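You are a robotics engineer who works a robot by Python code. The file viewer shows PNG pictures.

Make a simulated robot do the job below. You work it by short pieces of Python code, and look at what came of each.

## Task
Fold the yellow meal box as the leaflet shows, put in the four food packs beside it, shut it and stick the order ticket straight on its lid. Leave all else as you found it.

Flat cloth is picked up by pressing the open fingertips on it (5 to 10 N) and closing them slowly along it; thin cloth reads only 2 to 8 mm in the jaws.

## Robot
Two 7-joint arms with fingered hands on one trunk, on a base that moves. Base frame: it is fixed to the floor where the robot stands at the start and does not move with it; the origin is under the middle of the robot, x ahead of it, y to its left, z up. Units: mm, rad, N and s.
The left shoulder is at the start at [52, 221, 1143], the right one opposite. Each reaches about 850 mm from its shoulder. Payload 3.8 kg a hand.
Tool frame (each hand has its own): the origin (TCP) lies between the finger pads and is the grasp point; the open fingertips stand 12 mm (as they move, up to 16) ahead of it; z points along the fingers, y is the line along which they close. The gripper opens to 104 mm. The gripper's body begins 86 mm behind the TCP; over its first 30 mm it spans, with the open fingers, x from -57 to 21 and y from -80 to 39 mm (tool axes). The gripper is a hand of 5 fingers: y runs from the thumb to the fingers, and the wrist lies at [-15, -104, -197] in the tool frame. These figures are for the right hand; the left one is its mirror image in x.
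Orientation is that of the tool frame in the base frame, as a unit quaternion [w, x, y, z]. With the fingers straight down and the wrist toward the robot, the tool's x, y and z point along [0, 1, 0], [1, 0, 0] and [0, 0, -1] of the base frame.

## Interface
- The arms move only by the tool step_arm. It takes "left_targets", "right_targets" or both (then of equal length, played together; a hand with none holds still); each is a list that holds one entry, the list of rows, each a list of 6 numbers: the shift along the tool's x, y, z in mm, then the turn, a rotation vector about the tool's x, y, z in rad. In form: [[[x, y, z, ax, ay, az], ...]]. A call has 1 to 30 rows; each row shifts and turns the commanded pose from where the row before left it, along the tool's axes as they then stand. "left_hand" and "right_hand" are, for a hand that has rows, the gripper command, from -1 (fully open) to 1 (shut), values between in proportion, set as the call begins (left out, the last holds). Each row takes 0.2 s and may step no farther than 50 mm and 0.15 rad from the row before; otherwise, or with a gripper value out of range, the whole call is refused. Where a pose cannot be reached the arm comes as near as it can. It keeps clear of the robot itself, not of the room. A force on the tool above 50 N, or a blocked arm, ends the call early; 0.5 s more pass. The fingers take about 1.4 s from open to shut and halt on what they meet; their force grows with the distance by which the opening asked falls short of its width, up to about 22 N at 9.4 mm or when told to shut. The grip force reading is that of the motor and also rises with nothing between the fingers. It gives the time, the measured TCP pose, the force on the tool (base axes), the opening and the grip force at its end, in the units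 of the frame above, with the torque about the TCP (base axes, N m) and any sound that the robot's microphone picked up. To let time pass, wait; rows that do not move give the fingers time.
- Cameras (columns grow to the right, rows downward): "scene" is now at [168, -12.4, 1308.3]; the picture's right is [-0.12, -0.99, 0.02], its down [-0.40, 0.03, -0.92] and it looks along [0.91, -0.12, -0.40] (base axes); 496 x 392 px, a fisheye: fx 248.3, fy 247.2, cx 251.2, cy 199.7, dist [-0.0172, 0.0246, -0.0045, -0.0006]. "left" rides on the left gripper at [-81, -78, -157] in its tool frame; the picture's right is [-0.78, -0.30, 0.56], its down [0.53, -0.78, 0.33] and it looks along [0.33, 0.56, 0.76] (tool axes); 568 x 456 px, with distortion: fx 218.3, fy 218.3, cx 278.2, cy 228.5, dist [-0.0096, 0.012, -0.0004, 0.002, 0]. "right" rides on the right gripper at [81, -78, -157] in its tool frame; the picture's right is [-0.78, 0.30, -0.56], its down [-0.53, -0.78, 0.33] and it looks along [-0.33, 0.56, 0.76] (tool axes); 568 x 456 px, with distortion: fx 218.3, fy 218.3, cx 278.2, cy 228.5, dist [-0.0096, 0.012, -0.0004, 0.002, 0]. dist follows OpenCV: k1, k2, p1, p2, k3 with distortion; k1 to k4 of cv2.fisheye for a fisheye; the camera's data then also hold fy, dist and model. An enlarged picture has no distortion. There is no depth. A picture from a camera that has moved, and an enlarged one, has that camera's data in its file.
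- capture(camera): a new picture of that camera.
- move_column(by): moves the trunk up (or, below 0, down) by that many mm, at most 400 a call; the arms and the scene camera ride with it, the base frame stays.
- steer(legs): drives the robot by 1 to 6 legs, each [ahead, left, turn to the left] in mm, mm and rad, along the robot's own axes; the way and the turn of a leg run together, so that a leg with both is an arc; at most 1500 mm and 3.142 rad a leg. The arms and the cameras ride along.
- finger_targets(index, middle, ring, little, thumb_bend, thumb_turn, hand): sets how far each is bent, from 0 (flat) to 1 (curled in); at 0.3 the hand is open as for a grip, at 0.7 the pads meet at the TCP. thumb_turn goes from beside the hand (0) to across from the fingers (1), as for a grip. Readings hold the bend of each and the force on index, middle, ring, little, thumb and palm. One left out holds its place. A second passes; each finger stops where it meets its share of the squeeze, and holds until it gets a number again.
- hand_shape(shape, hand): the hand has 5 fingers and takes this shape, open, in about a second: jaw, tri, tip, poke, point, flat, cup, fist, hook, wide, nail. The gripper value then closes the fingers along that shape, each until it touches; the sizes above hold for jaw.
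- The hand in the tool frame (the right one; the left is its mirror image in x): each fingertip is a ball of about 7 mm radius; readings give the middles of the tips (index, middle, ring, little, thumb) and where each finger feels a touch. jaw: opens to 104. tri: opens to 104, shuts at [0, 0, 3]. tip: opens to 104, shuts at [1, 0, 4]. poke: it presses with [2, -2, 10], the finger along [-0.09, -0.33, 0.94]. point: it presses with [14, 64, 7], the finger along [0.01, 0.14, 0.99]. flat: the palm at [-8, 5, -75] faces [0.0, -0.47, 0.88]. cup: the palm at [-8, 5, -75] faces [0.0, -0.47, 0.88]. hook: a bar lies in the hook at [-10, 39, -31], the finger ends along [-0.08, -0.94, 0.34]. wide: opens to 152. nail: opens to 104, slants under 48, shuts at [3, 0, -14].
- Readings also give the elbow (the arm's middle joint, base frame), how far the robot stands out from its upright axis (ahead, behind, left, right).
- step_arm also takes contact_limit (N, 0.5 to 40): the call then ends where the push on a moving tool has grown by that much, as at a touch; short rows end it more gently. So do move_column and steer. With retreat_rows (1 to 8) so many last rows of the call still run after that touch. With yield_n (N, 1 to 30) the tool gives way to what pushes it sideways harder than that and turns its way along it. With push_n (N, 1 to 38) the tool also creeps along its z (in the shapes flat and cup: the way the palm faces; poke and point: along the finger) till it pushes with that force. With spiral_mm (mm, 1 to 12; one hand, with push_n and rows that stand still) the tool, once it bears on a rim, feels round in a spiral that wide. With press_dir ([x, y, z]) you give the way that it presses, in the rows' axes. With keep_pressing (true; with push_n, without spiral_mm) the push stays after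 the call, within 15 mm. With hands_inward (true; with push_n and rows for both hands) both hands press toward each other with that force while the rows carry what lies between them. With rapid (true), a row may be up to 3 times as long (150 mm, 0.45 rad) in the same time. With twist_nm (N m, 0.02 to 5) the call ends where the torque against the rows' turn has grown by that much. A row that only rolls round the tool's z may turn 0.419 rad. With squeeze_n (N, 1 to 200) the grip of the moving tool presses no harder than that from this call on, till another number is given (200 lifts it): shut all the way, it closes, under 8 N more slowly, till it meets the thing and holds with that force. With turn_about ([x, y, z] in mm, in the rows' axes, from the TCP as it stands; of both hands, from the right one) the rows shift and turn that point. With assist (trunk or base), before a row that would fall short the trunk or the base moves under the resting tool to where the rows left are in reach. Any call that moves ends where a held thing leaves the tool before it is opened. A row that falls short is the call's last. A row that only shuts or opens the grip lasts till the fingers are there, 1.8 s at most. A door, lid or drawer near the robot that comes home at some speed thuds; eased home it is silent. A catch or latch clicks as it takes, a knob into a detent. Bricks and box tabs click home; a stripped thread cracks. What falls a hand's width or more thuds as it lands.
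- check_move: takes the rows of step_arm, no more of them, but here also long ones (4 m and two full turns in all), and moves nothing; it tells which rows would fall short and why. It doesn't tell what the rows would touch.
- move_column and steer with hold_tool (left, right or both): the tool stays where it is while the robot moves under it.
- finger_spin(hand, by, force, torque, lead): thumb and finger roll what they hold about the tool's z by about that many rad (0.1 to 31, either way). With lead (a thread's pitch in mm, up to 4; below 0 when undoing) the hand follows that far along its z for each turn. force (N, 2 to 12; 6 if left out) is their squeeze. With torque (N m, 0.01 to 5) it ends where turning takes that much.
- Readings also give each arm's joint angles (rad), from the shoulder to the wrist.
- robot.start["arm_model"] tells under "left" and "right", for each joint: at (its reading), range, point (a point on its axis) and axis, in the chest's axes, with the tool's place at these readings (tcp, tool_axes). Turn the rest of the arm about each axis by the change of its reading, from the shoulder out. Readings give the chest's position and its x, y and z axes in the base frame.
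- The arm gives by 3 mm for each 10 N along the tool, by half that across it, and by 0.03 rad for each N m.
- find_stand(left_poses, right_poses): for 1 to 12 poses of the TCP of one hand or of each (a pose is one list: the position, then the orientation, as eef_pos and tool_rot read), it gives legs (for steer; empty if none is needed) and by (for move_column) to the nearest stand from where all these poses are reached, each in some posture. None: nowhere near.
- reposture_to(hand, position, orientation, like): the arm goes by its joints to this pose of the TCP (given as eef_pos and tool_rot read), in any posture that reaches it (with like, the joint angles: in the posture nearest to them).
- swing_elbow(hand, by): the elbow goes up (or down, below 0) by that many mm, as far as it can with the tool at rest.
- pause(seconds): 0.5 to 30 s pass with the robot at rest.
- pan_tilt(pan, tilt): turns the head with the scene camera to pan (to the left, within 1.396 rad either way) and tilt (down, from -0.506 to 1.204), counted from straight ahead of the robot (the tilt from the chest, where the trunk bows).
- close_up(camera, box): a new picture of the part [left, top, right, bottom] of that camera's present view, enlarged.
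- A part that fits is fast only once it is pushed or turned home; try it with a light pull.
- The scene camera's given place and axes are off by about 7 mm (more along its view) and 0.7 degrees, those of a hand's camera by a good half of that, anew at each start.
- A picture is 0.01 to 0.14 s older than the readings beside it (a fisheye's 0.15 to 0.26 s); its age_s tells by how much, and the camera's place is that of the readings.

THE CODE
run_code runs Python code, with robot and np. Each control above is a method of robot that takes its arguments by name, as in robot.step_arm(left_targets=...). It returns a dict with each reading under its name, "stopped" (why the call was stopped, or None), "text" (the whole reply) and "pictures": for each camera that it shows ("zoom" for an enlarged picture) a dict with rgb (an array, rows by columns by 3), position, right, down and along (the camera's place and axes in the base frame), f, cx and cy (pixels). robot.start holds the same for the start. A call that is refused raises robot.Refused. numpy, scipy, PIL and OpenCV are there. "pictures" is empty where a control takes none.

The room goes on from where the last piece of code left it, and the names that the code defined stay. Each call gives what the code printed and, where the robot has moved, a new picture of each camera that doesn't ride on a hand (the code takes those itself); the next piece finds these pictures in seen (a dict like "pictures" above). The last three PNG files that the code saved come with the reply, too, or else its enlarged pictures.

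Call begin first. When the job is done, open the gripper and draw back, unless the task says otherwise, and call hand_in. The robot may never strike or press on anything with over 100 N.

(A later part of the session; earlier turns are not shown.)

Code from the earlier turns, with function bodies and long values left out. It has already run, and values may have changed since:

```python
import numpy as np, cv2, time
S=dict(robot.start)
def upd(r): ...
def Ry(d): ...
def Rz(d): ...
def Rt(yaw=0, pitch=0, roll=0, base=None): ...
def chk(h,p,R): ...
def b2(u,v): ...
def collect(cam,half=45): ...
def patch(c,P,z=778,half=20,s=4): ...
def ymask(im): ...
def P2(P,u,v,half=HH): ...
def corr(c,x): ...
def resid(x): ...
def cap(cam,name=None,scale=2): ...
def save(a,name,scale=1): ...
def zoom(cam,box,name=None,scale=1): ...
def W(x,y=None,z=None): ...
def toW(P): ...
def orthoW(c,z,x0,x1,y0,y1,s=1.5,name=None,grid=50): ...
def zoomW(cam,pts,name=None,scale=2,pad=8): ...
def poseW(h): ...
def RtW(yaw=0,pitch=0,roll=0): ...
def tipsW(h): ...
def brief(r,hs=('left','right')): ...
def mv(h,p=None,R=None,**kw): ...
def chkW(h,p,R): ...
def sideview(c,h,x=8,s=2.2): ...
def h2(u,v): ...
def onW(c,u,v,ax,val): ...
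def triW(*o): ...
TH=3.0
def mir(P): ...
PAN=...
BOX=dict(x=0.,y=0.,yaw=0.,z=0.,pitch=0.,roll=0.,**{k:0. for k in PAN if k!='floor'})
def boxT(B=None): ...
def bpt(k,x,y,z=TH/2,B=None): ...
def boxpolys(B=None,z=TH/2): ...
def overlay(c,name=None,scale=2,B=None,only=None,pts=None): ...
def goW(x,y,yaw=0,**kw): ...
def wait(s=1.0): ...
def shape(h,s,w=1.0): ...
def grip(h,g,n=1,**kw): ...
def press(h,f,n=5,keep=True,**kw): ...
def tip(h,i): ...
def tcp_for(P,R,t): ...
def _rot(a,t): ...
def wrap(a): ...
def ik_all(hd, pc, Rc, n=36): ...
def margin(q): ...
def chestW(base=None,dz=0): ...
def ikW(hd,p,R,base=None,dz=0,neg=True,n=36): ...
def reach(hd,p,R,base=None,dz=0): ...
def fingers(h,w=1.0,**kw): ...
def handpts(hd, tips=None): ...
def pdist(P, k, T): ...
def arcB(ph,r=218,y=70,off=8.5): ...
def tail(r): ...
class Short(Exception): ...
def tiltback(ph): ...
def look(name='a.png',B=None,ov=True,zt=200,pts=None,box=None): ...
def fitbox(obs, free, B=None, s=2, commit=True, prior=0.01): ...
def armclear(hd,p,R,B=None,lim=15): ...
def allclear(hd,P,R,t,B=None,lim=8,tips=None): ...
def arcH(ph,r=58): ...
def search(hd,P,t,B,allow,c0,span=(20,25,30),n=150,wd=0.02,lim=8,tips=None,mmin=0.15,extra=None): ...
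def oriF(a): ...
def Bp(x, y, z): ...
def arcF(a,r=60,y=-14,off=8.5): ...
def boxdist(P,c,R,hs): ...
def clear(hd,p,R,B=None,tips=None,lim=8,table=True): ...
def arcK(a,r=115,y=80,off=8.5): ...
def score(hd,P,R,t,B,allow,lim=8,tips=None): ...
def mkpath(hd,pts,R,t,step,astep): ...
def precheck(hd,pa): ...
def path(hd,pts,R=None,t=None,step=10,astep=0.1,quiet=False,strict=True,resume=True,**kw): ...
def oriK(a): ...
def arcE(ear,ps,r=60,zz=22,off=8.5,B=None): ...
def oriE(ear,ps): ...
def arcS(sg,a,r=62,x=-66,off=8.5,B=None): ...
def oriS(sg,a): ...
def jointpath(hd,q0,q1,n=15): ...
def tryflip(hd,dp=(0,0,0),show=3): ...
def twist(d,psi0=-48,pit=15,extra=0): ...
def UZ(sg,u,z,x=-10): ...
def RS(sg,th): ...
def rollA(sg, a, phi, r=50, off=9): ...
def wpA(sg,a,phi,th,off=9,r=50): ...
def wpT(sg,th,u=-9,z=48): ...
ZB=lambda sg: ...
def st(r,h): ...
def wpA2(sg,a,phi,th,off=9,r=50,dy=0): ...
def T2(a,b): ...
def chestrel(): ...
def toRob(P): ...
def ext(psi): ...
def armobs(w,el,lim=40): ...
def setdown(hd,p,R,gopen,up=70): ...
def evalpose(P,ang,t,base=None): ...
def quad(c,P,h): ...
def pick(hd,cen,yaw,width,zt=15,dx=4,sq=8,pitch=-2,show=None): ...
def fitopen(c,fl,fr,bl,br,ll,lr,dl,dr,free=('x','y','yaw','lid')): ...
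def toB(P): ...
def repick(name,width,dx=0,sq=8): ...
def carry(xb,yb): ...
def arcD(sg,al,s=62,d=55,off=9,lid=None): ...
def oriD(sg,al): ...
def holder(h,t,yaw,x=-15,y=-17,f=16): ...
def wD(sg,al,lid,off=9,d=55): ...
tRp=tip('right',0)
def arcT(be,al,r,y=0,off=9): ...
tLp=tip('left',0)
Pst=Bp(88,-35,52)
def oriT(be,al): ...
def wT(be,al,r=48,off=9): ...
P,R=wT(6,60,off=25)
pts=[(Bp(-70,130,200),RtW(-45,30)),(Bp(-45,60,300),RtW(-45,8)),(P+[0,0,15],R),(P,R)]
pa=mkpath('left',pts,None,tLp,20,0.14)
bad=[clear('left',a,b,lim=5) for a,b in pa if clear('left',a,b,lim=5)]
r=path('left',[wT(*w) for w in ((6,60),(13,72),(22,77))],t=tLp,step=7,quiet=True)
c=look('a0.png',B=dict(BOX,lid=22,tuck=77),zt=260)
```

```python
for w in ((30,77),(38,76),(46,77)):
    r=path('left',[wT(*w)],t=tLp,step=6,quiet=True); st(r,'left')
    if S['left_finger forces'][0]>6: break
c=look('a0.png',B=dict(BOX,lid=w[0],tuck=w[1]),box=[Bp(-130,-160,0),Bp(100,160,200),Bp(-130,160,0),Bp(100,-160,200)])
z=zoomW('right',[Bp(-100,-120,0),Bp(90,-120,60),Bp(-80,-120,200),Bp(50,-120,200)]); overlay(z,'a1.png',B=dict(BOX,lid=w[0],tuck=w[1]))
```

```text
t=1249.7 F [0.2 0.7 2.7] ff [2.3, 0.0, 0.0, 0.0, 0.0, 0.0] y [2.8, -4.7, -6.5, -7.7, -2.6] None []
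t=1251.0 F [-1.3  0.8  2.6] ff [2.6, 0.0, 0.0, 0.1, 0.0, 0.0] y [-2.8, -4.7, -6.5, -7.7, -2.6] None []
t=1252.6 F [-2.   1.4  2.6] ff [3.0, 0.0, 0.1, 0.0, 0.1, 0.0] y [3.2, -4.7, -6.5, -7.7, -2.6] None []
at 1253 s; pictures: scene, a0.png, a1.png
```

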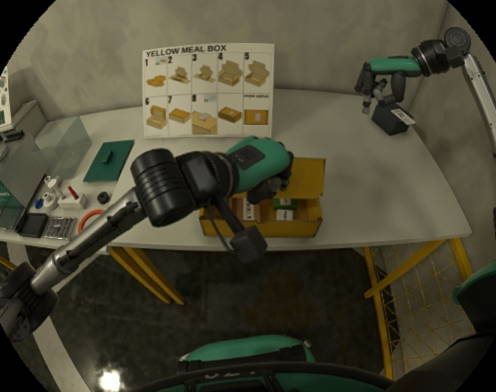

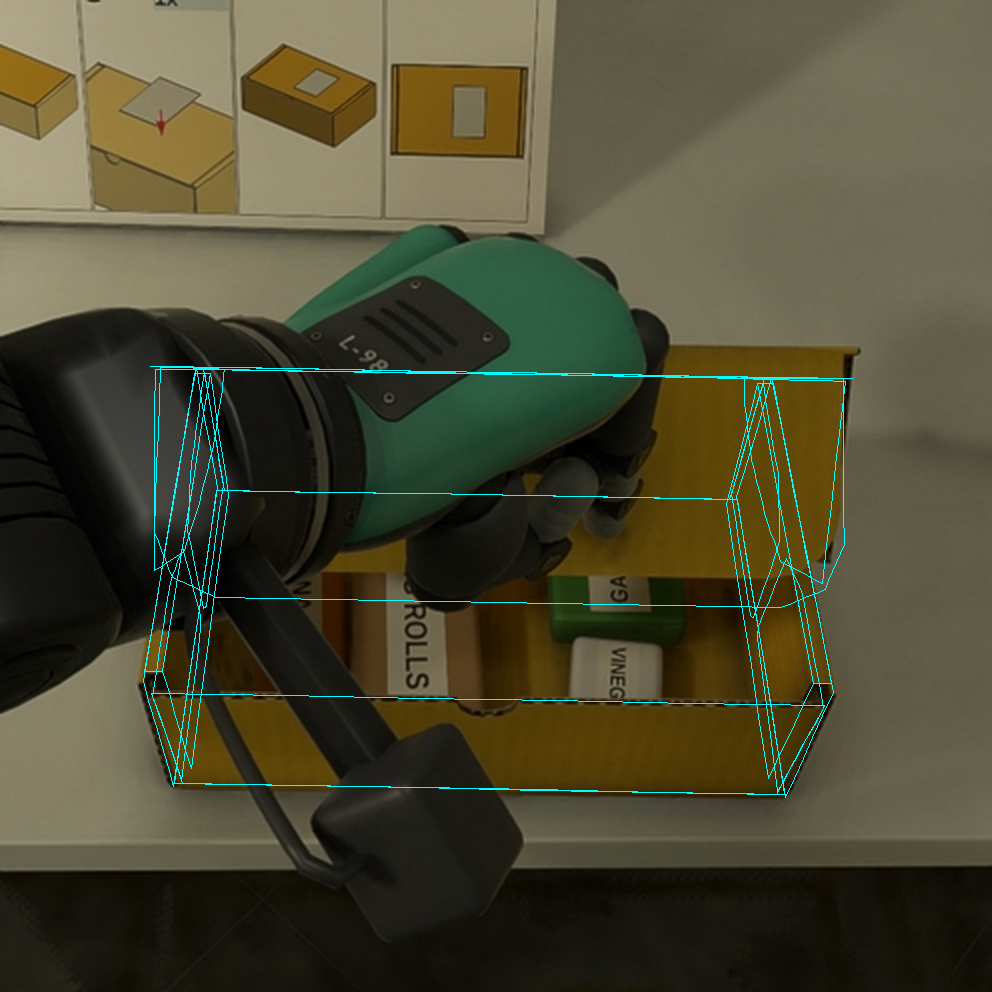

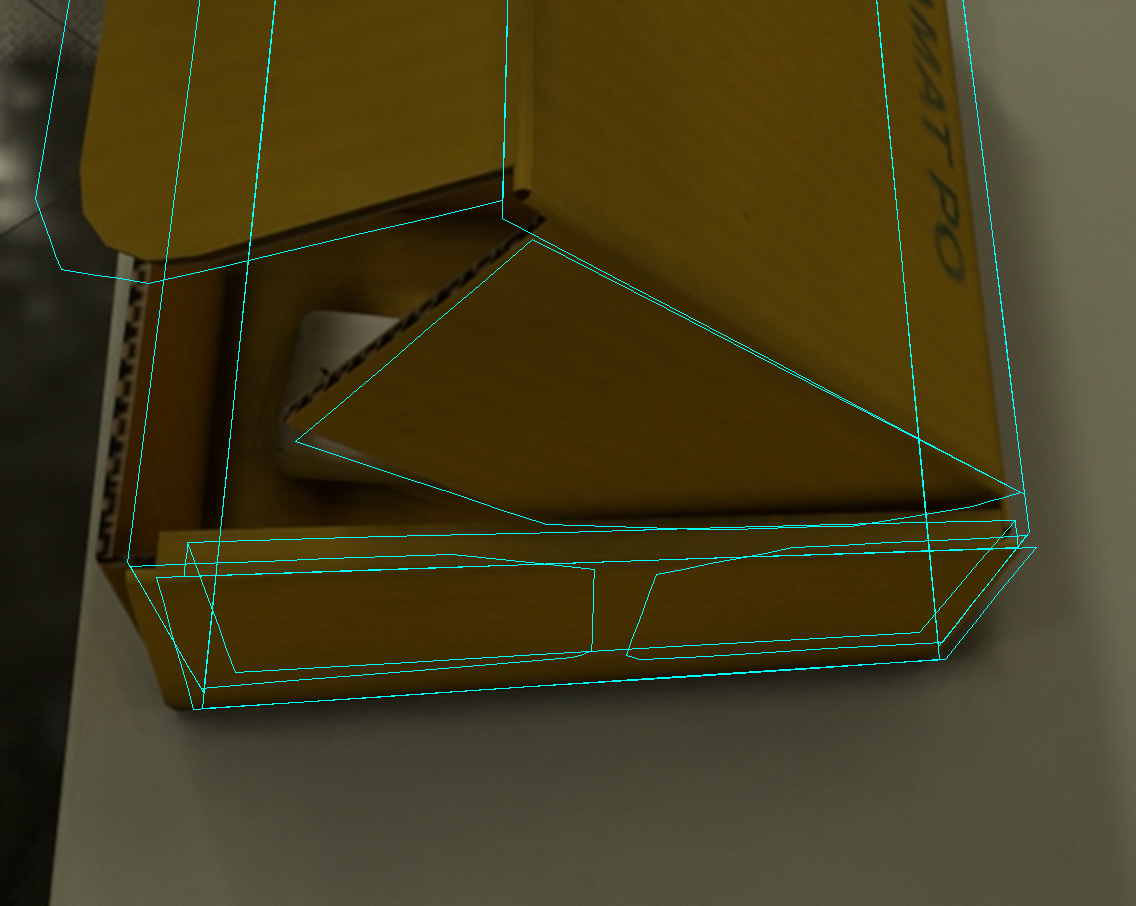

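```python
B1=fitbox([(c,'front',-156,120,146,692),(c,'front',-156,-120,828,704),(c,'floor',-78.5,123.5,171,787,0),(c,'floor',-78.5,-123.5,790,797,0),(c,'lid',311,-111,857,351),(c,'tuck',384,-88,783,579)],['x','y','yaw','lid','tuck'],B=dict(BOX,lid=42,tuck=82),commit=False)
B2=fitbox([(z,'front',-156,-120,103,555),(z,'floor',-78.5,-123.5,170,708,0),(z,'lid',311,-111,520,193),(z,'lid',157,-111,1000,497),(z,'dustR',281,-181,287,418),(z,'tuck',384,-88,84,200)],['x','y','lid','tuck','dustR'],B=dict(BOX,lid=42,tuck=82),commit=False)
Pt=tipsW('left')[0]
for B in (B1,B2): print((np.linalg.inv(boxT(B)['tuck'])@np.r_[Pt,1]).round(1))
zl=zoomW('left',[Bp(-100,125,40),Bp(90,125,60),Bp(-60,60,200),Bp(50,120,200)],'a1.png')
zs=zoomW('scene',[Bp(-100,140,40),Bp(90,140,60),Bp(-60,60,200),Bp(-60,60,60)],'a0.png')
```

```text
{'x': -23.1, 'y': 243.5, 'yaw': -0.3, 'lid': 42.7, 'tuck': 80.3} res [2.5 1.  2.  1.9 0.5 0.2]
{'x': -27.7, 'y': 244.7, 'lid': 42.7, 'tuck': 86.3, 'dustR': 87.5} res [1.4 1.1 0.2 1.3 1.3 0.6]
[365.6 -32.8  -5.    1. ]
[361.  -34.   -7.8   1. ]
at 1253 s; pictures: a1.png, a0.png
```

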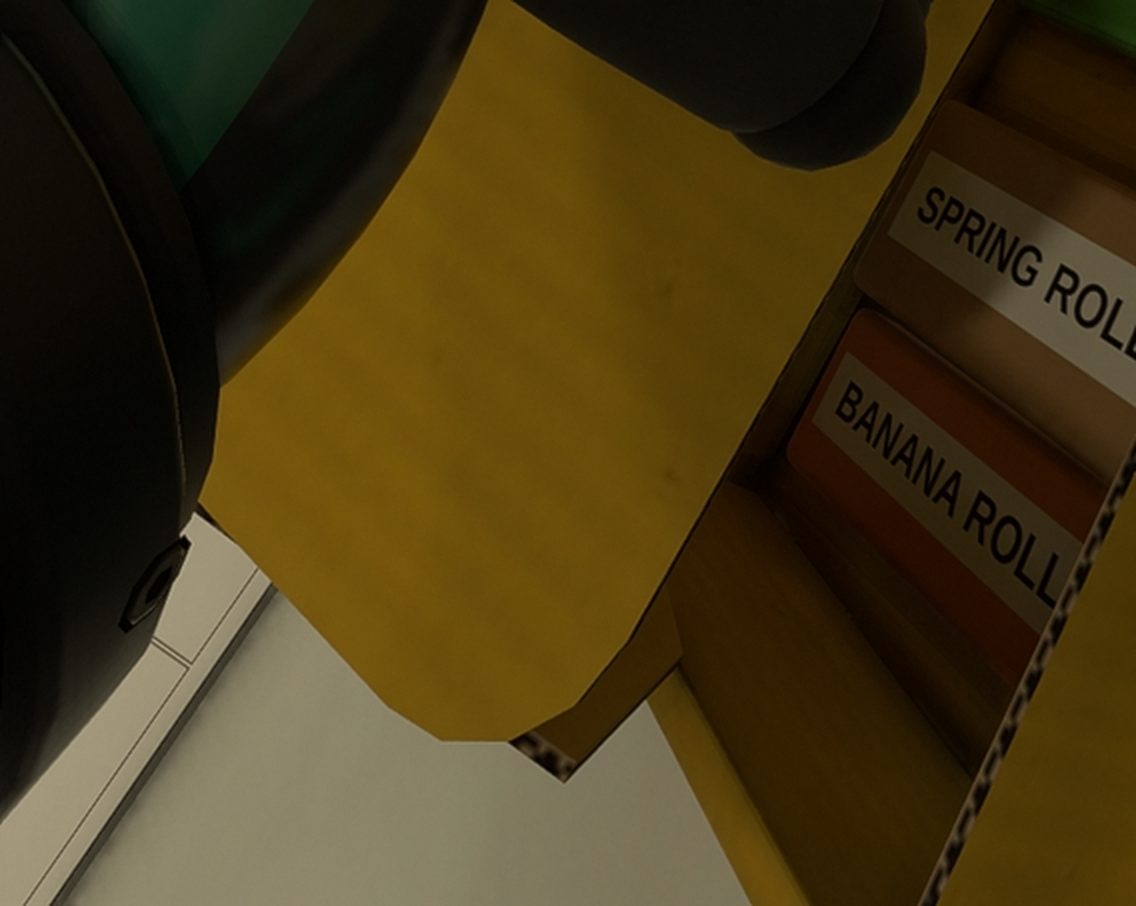

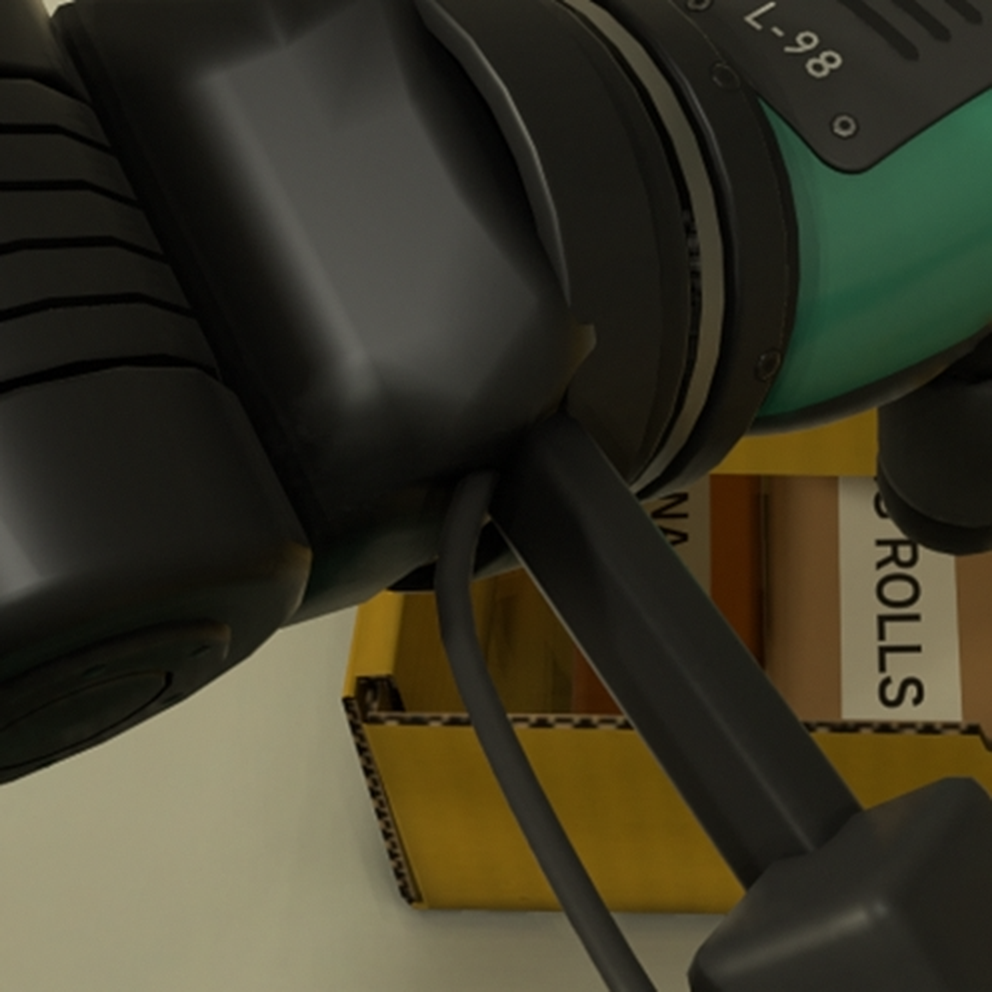

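```python
BOX.update(x=-24.5,y=244,lid=42.7,tuck=83)
Rst=RtW(75,0,10); Pst=Bp(88.5,-32,52)
pts=[(Bp(105,-130,150),Rst),Bp(103,-32,110),Bp(100,-32,52),Pst]
pa=mkpath('right',pts,None,tRp,20,0.14); print([clear('right',a,b,lim=4) for a,b in pa if clear('right',a,b,lim=4)],precheck('right',pa))
path('right',pts[:-1],t=tRp,step=20,astep=0.14,quiet=True)
r=path('right',[Pst],t=tRp,step=3,quiet=True); st(r,'right'); st(r,'left')
r=path('left',[wT(50,84,51),wT(54,92,51),wT(56,99,50)],t=tLp,step=5,quiet=True); st(r,'left'); st(r,'right')
c=look('a0.png',B=dict(BOX,lid=56,tuck=99),box=[Bp(-130,-160,0),Bp(100,160,200),Bp(-130,160,0),Bp(100,-160,200)])
zl=zoomW('left',[Bp(-100,-125,40),Bp(-100,125,40),Bp(-50,-120,170),Bp(-50,120,170)]); overlay(zl,'a1.png',B=dict(BOX,lid=56,tuck=99))
```

```text
[{'back/f0d': 0}] every row is in reach
t=1257.6 F [ 1.2 -0.2 -0.6] ff [0.1, 0.0, 0.1, 0.0, 1.0, 0.1] y [0.7, -4.2, -7.1, -8.1, -2.7] None []
t=1257.6 F [-1.3 -1.3  1.8] ff [2.1, 0.1, 0.1, 0.0, 0.1, 0.0] y [0.0, -4.7, -6.5, -7.7, -2.6] None []
t=1260.3 F [-0.7 -1.   1.3] ff [2.3, 0.0, 0.0, 0.0, 0.1, 0.0] y [-8.1, -4.7, -6.5, -7.7, -2.6] None []
t=1260.3 F [ 0.2 -0.7  0.2] ff [0.1, 0.0, 0.2, 0.1, 0.4, 0.0] y [0.7, -4.2, -7.1, -8.1, -2.7] None []
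at 1260 s; pictures: scene, a0.png, a1.png
```

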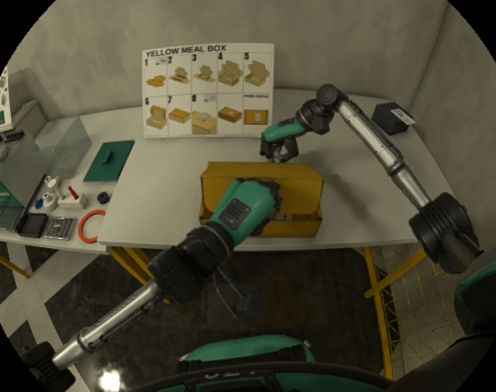

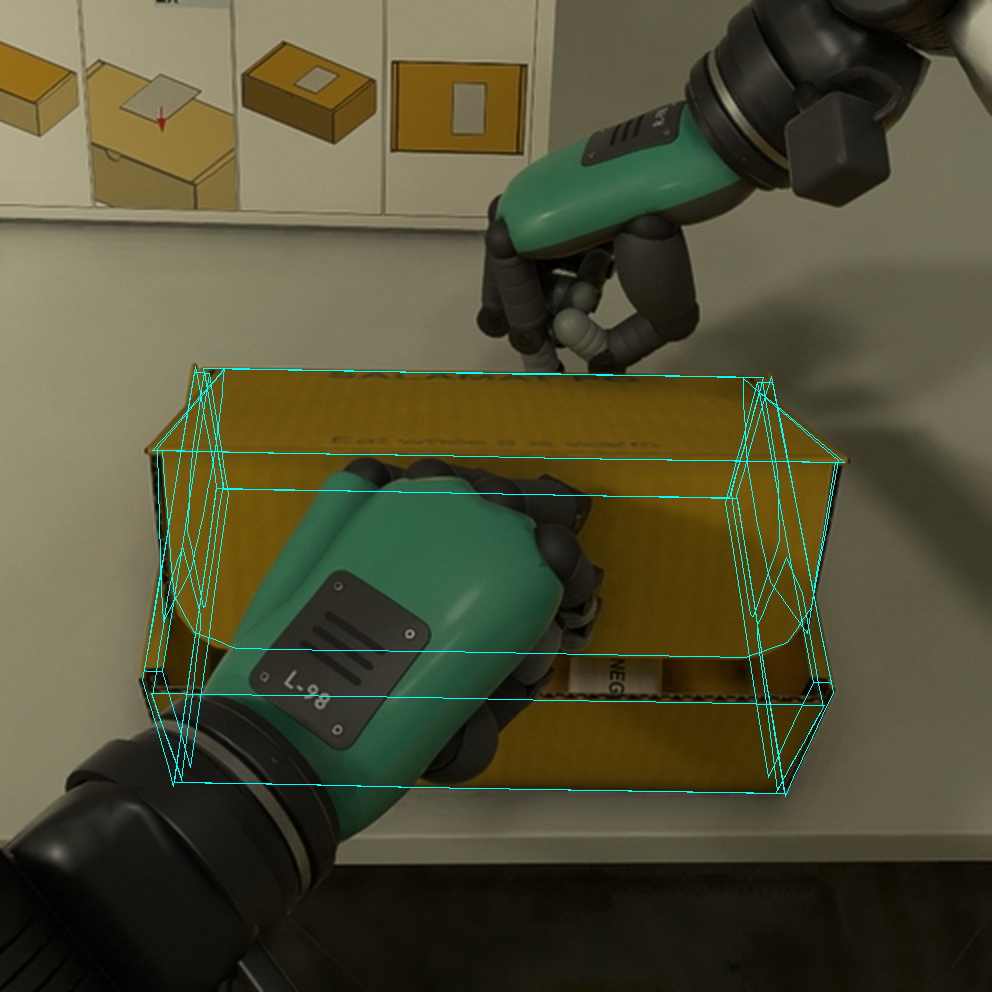

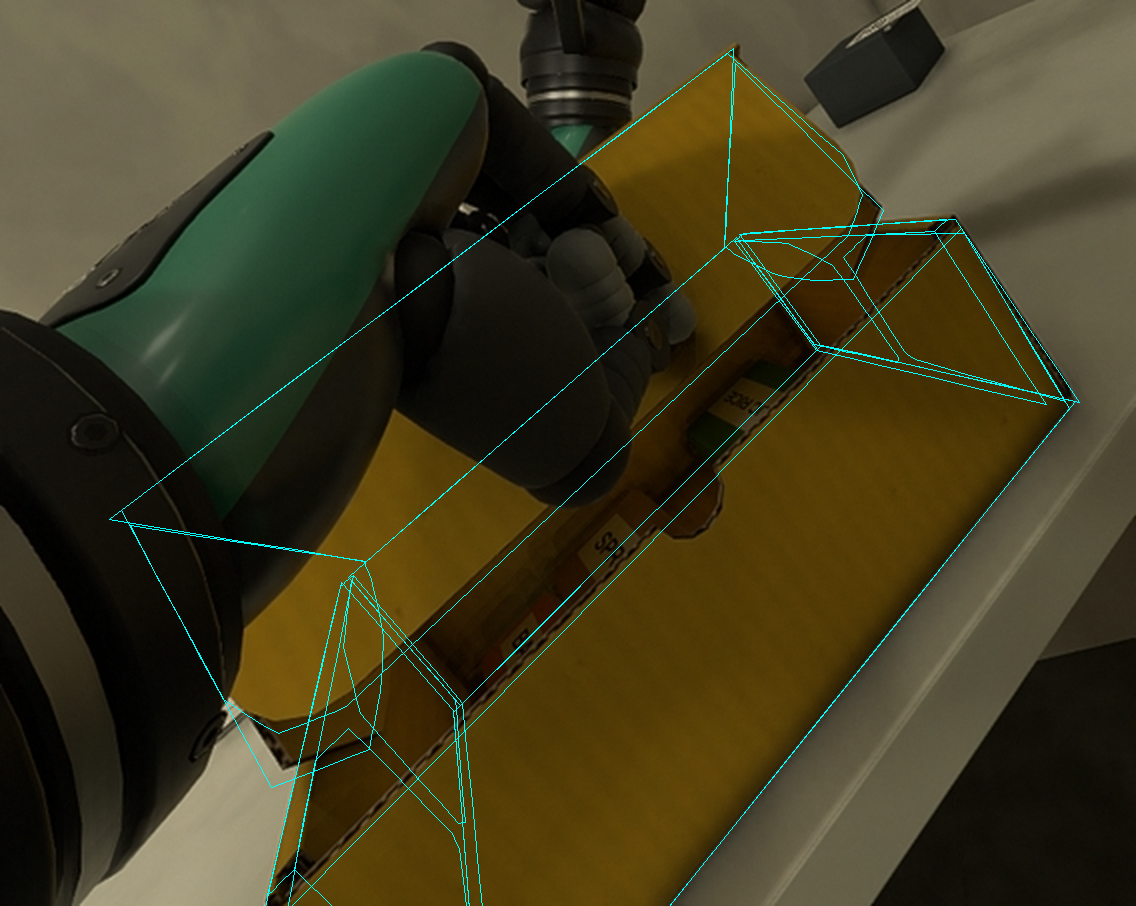

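```python
B=dict(BOX,lid=55.5,tuck=98.5)
z=look('a0.png',B=B)
cap('left','a1.png'); cap('right','a2.png')
print(poseW('left'),poseW('right'))
```

```text
(array([-103.103,  216.415,  125.1  ]), array([[ 0.617,  0.536,  0.576],
       [ 0.787, -0.415, -0.456],
       [-0.005,  0.735, -0.678]])) (array([ 65.033, 207.9  ,  54.7  ]), array([[-0.95 ,  0.264, -0.165],
       [ 0.26 ,  0.964,  0.045],
       [ 0.171, -0.   , -0.985]]))
at 1260 s; pictures: a0.png, a1.png, a2.png
```

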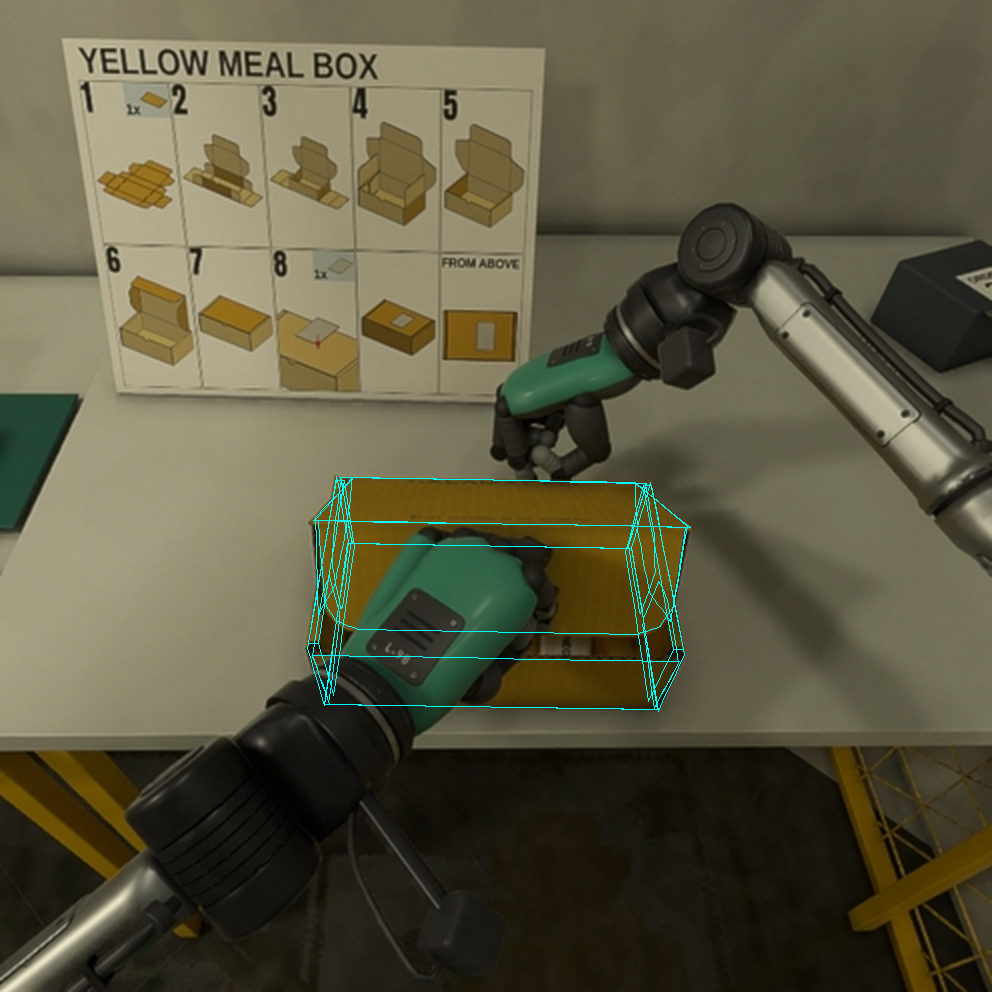

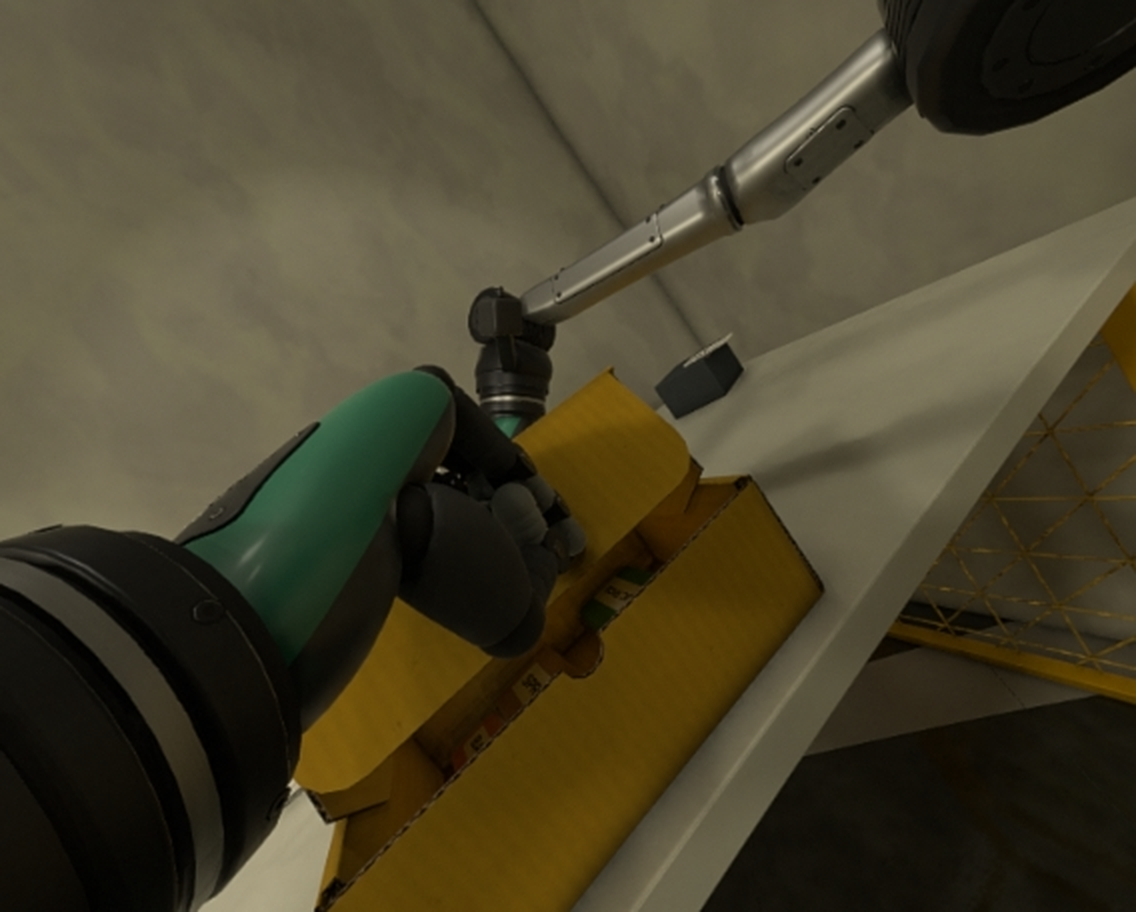

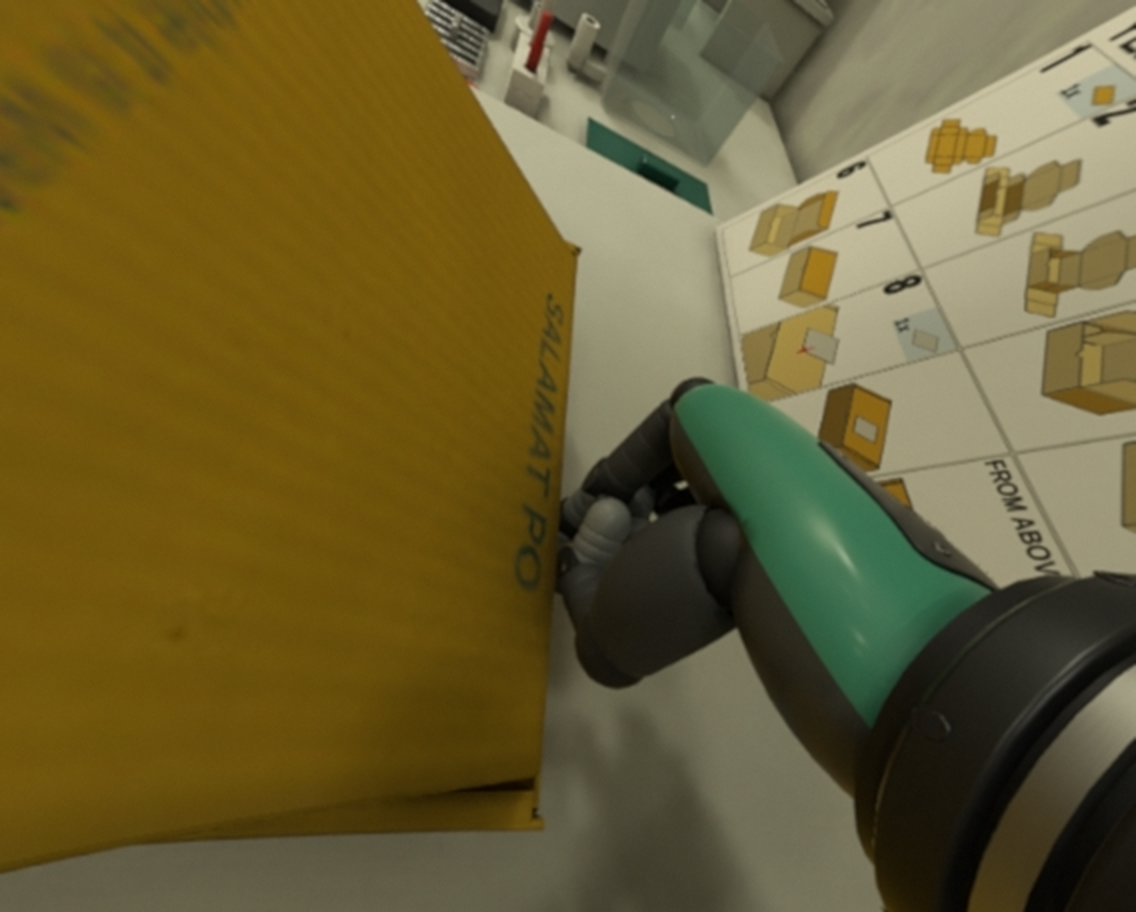

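```python
for be,al in [(55.5,98.5),(58,103),(60,104),(62,104),(64,104),(67,103),(70,102)]:
    B=dict(BOX,lid=be,tuck=al); print(be,al,toB(bpt('tuck',311+73,0,TH/2,B)).round(1),'hinge',toB(bpt('tuck',311,0,TH/2,B)).round(1),'finger',toB(wT(be,al,50)[0]).round(1))
print('front top',toB(bpt('front',-78.5-80,0,TH/2)).round(1))
r=path('left',[wT(58,104,50)],t=tLp,step=4); st(r,'left')
B=dict(BOX,lid=58,tuck=103)
z=look('a0.png',B=B,box=[[-130,90,0],[-130,400,0],[80,90,190],[80,400,190]])
c=cap('left'); overlay(c,'a1.png',B=B)
```

```text
55.5 98.5 [-79.9  -0.  102.4] hinge [-47.5  -0.  167.9] finger [-77.8 -30.  127.1]
58 103 [-75.4  -0.   93.4] hinge [-51.3  -0.  162.3] finger [-76.3 -30.  118.1]
60 104 [-74.5  -0.   87.6] hinge [-54.1  -0.  157.7] finger [-76.7 -30.  112.2]
62 104 [-74.7  -0.   82.3] hinge [-56.7  -0.  153. ] finger [-77.8 -30.  106.8]
64 104 [-74.7  -0.   76.9] hinge [-59.1  -0.  148.2] finger [-78.6 -30.  101.3]
67 103 [-75.6  -0.   69.1] hinge [-62.5  -0.  140.9] finger [-80.3 -30.   93.3]
70 102 [-76.1  -0.   61.2] hinge [-65.5  -0.  133.4] finger [-81.6 -30.   85.2]
front top [-84.8  -0.   81.3]
t=1261.2 stopped=None ['left_touch: [[1.1, -7.7, 6.4], -, -, -, -]', 'right_touch: [-, -, -, -, [9.6, -22.3, -23.7]]']
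 left pW=[-100.8  218.8  119.6] z=[ 0.64 -0.46 -0.61] y=[ 0.5  -0.36  0.79] F=[-1.4 -0.5  1.3] w=0.0 ff=[2.1, 0.0, 0.0, 0.1, 0.0, 0.0]
  pt [-99.7 215.6 118.9] q [0.154, 0.454, -0.876, 2.192, -0.335, -0.344, 0.618]
t=1261.2 F [-1.4 -0.5  1.3] ff [2.1, 0.0, 0.0, 0.1, 0.0, 0.0] y [-8.1, -4.7, -6.5, -7.7, -2.6] None []
at 1261 s; pictures: scene, a0.png, a1.png
```

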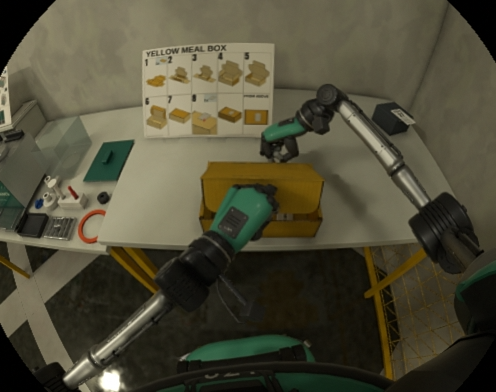

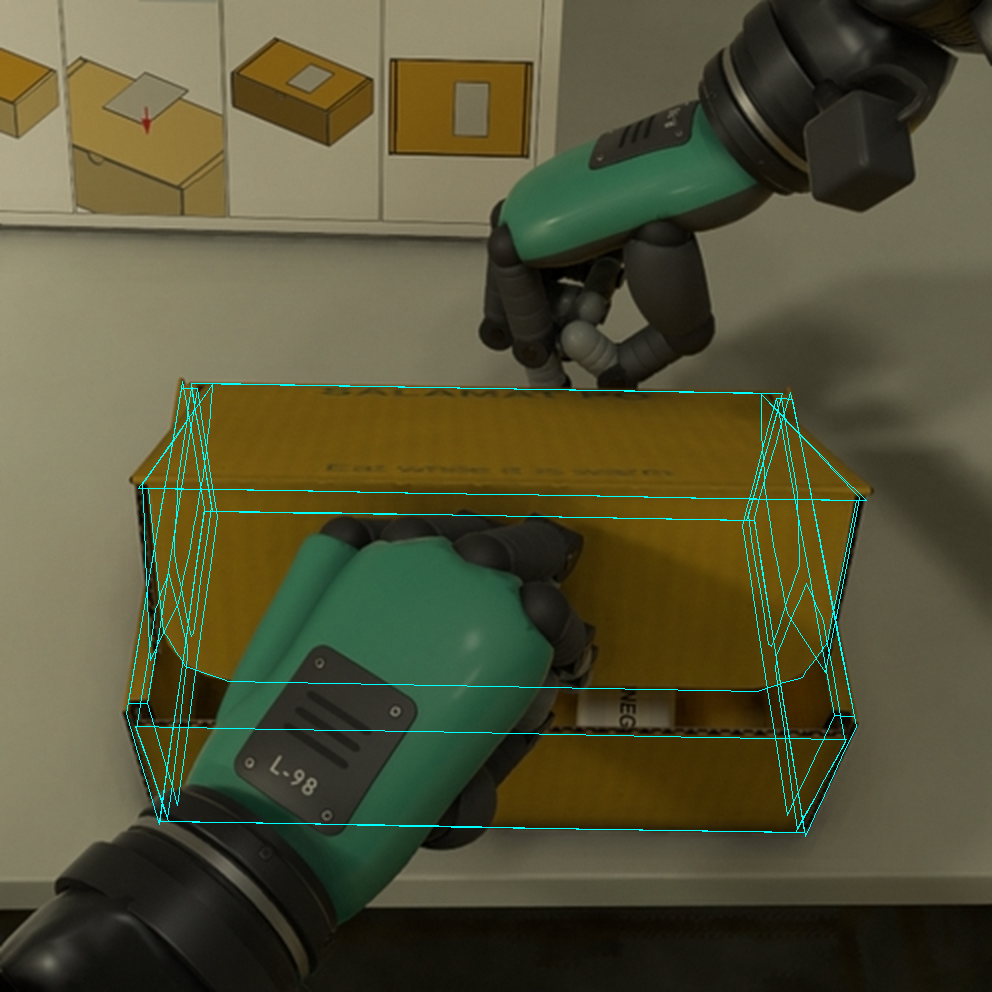

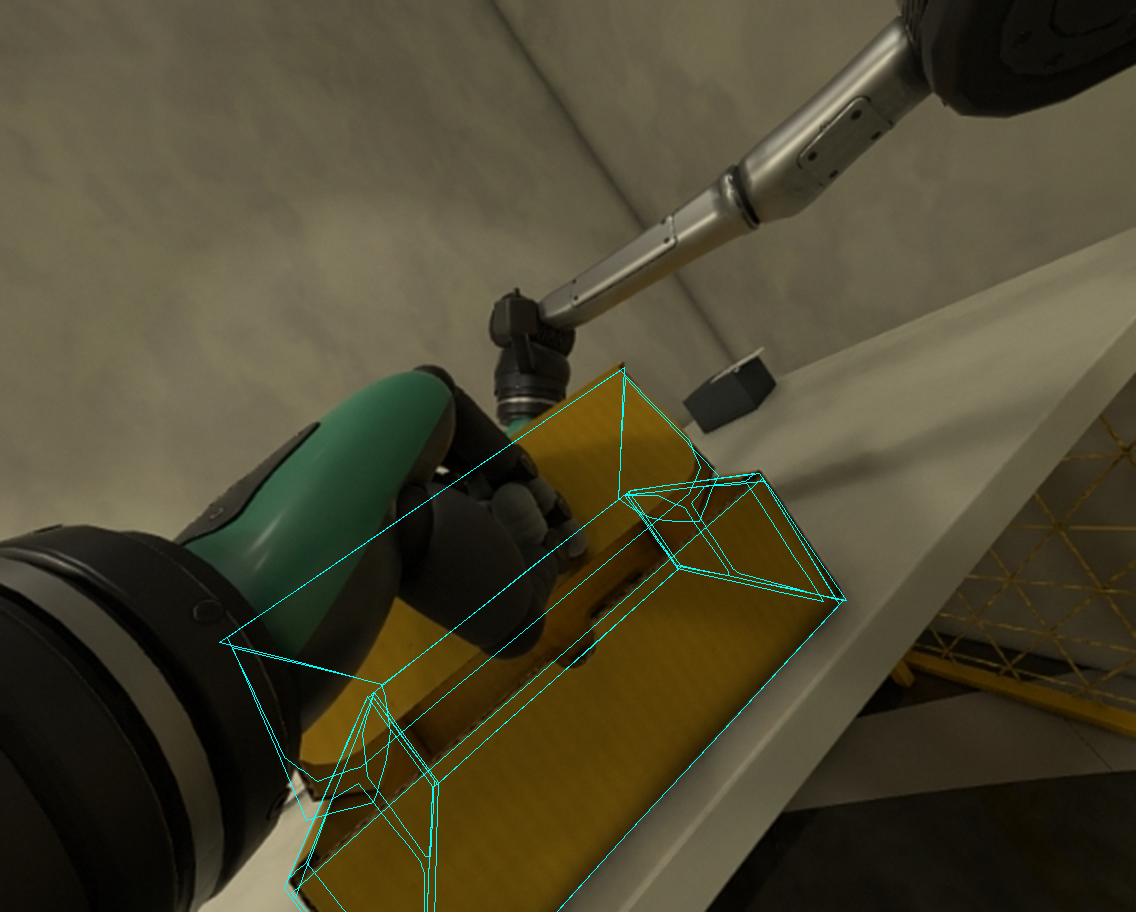

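```python
r=path('left',[wT(62,104,50)],t=tLp,step=3); st(r,'left')
B=dict(BOX,lid=60,tuck=103)
z=look('a0.png',B=B,box=[[-130,90,0],[-130,400,0],[80,90,190],[80,400,190]])
c=zoomW('left',[Bp(-85,-130,60),Bp(-85,130,60),Bp(-50,-120,170),Bp(-85,-130,0)],'a1.png')
```

```text
t=1262.7 stopped=None ['left_touch: [[1.3, -5.9, 6.9], -, -, -, -]', 'right_touch: [-, -, -, -, [9.7, -22.7, -23.8]]']
 left pW=[-104.   216.8  105.8] z=[ 0.65 -0.47 -0.6 ] y=[ 0.49 -0.34  0.8 ] F=[-1.7  0.7  0.7] w=0.0 ff=[2.0, 0.1, 0.0, 0.0, 0.0, 0.1]
  pt [-102.8  213.6  105.2] q [0.077, 0.417, -0.841, 2.154, -0.4, -0.262, 0.616]
t=1262.7 F [-1.7  0.7  0.7] ff [2.0, 0.1, 0.0, 0.0, 0.0, 0.1] y [-6.8, -4.7, -6.5, -7.7, -2.6] None []
at 1263 s; pictures: scene, a0.png, a1.png
```

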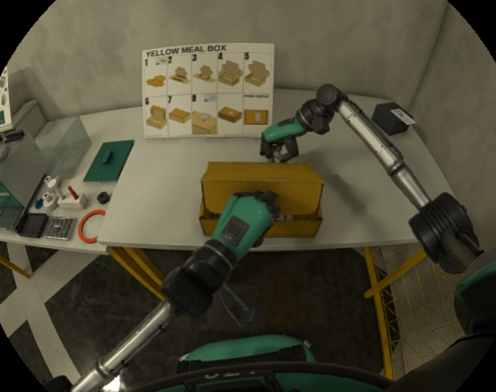

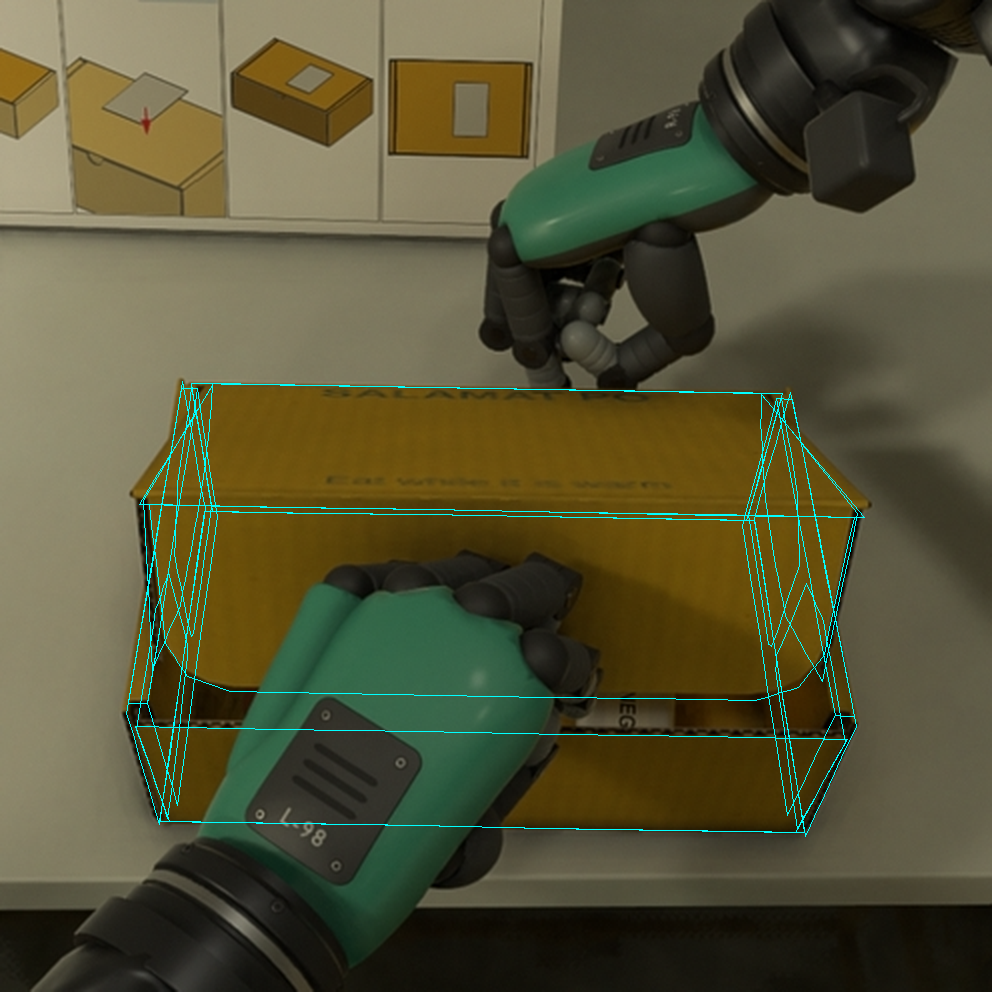

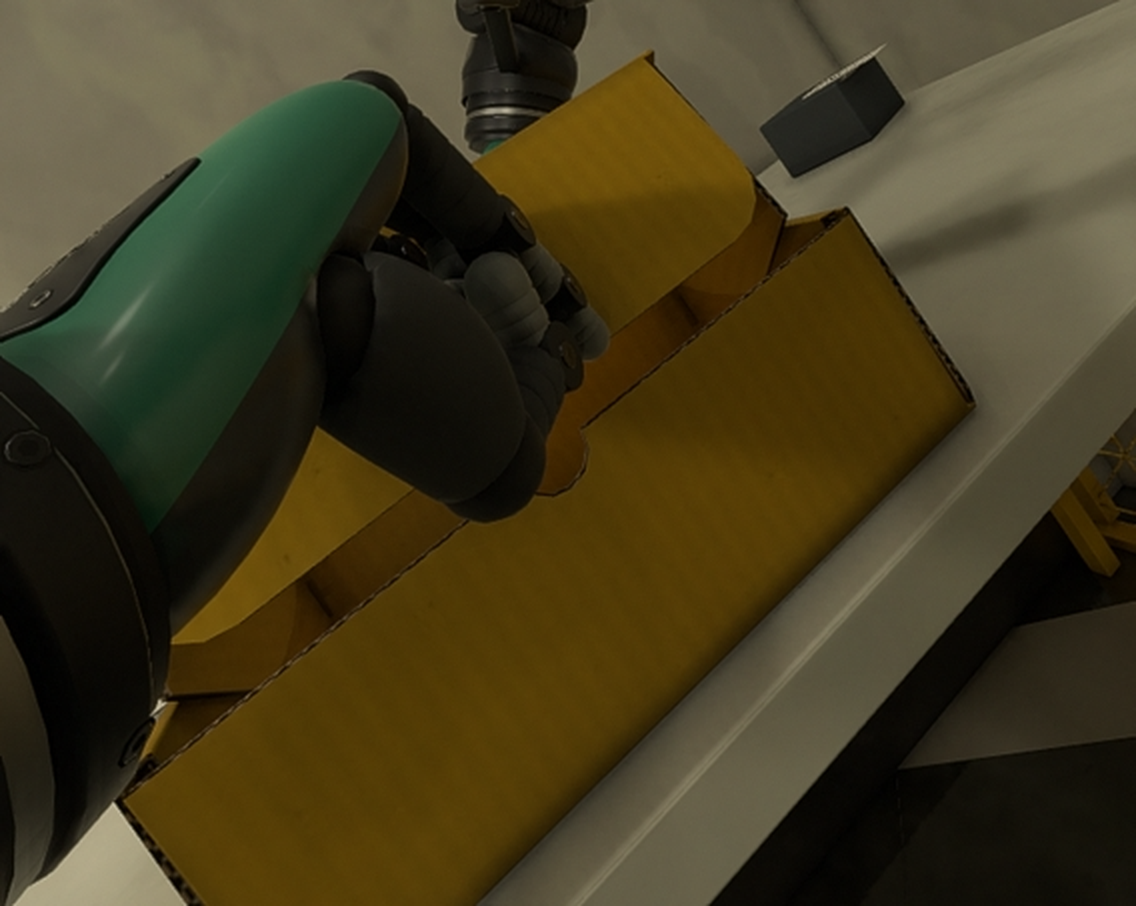

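```python
print(PAN['lid'],PAN['back'],TH)
def lidP(be,r,y=-32,off=10.5): return bpt('lid',PAN['lid'][1][0]+r,y,TH/2-off,dict(BOX,lid=be))
for r_ in (0,30,70,115): print(toB(lidP(58,r_)).round(1))
Rr=poseW('right')[1]
pts=[Bp(89,-32,82),Bp(87,-32,88),lidP(58,0,off=11),lidP(58,40,off=11),lidP(58,115,off=11)]
print(precheck('right',mkpath('right',pts,Rr,np.array(tRp),10,0.1)))
r=path('right',pts,t=tRp,step=12); st(r,'right'); st(r,'left')
B=dict(BOX,lid=58,tuck=103)
z=look('a0.png',B=B,box=[[-130,90,0],[-130,400,0],[80,90,190],[80,400,190]])
c=zoomW('left',[Bp(-85,-130,60),Bp(-85,130,60),Bp(-50,-120,170),Bp(-85,-130,0)],'a1.png')
cap('right','a2.png')
```

```text
('back', (157, 0), (0, -1), [(157, -111), (311, -111), (311, 111), (157, 111)]) ('floor', (78.5, 0), (0, -1), [(78.5, -120), (157, -120), (157, 120), (78.5, 120)]) 3.0
[ 84.5 -32.   88.9]
[ 59.2 -32.  104.9]
[ 25.4 -32.  126.3]
[-12.7 -32.  150.3]
every row is in reach
t=1266.4 stopped=None ['left_touch: [[-0.5, -1.2, -0.4], -, [34.0, 26.2, -27.8], -, -]', 'right_touch: [[5.2, 2.8, 10.6], -, -, -, -]']
 right pW=[-34.9 211.7 153.8] z=[-0.17  0.05 -0.99] y=[ 0.26  0.96 -0.  ] F=[4.8 0.  3.3] w=0.1 ff=[5.3, 0.0, 0.1, 0.0, 0.1, 0.1]
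  pt [-36.5 213.1 151.4] q [0.803, 0.754, -0.517, 1.894, 1.435, -1.487, -0.318]
t=1266.4 F [4.8 0.  3.3] ff [5.3, 0.0, 0.1, 0.0, 0.1, 0.1] y [-0.5, -4.2, -7.1, -8.1, -2.7] None []
t=1266.4 F [-3.7  0.  -2.2] ff [3.4, 0.0, 0.3, 0.1, 0.0, 0.0] y [-7.9, -4.7, -6.7, -7.7, -2.6] None []
at 1266 s; pictures: scene, a0.png, a1.png, a2.png
```

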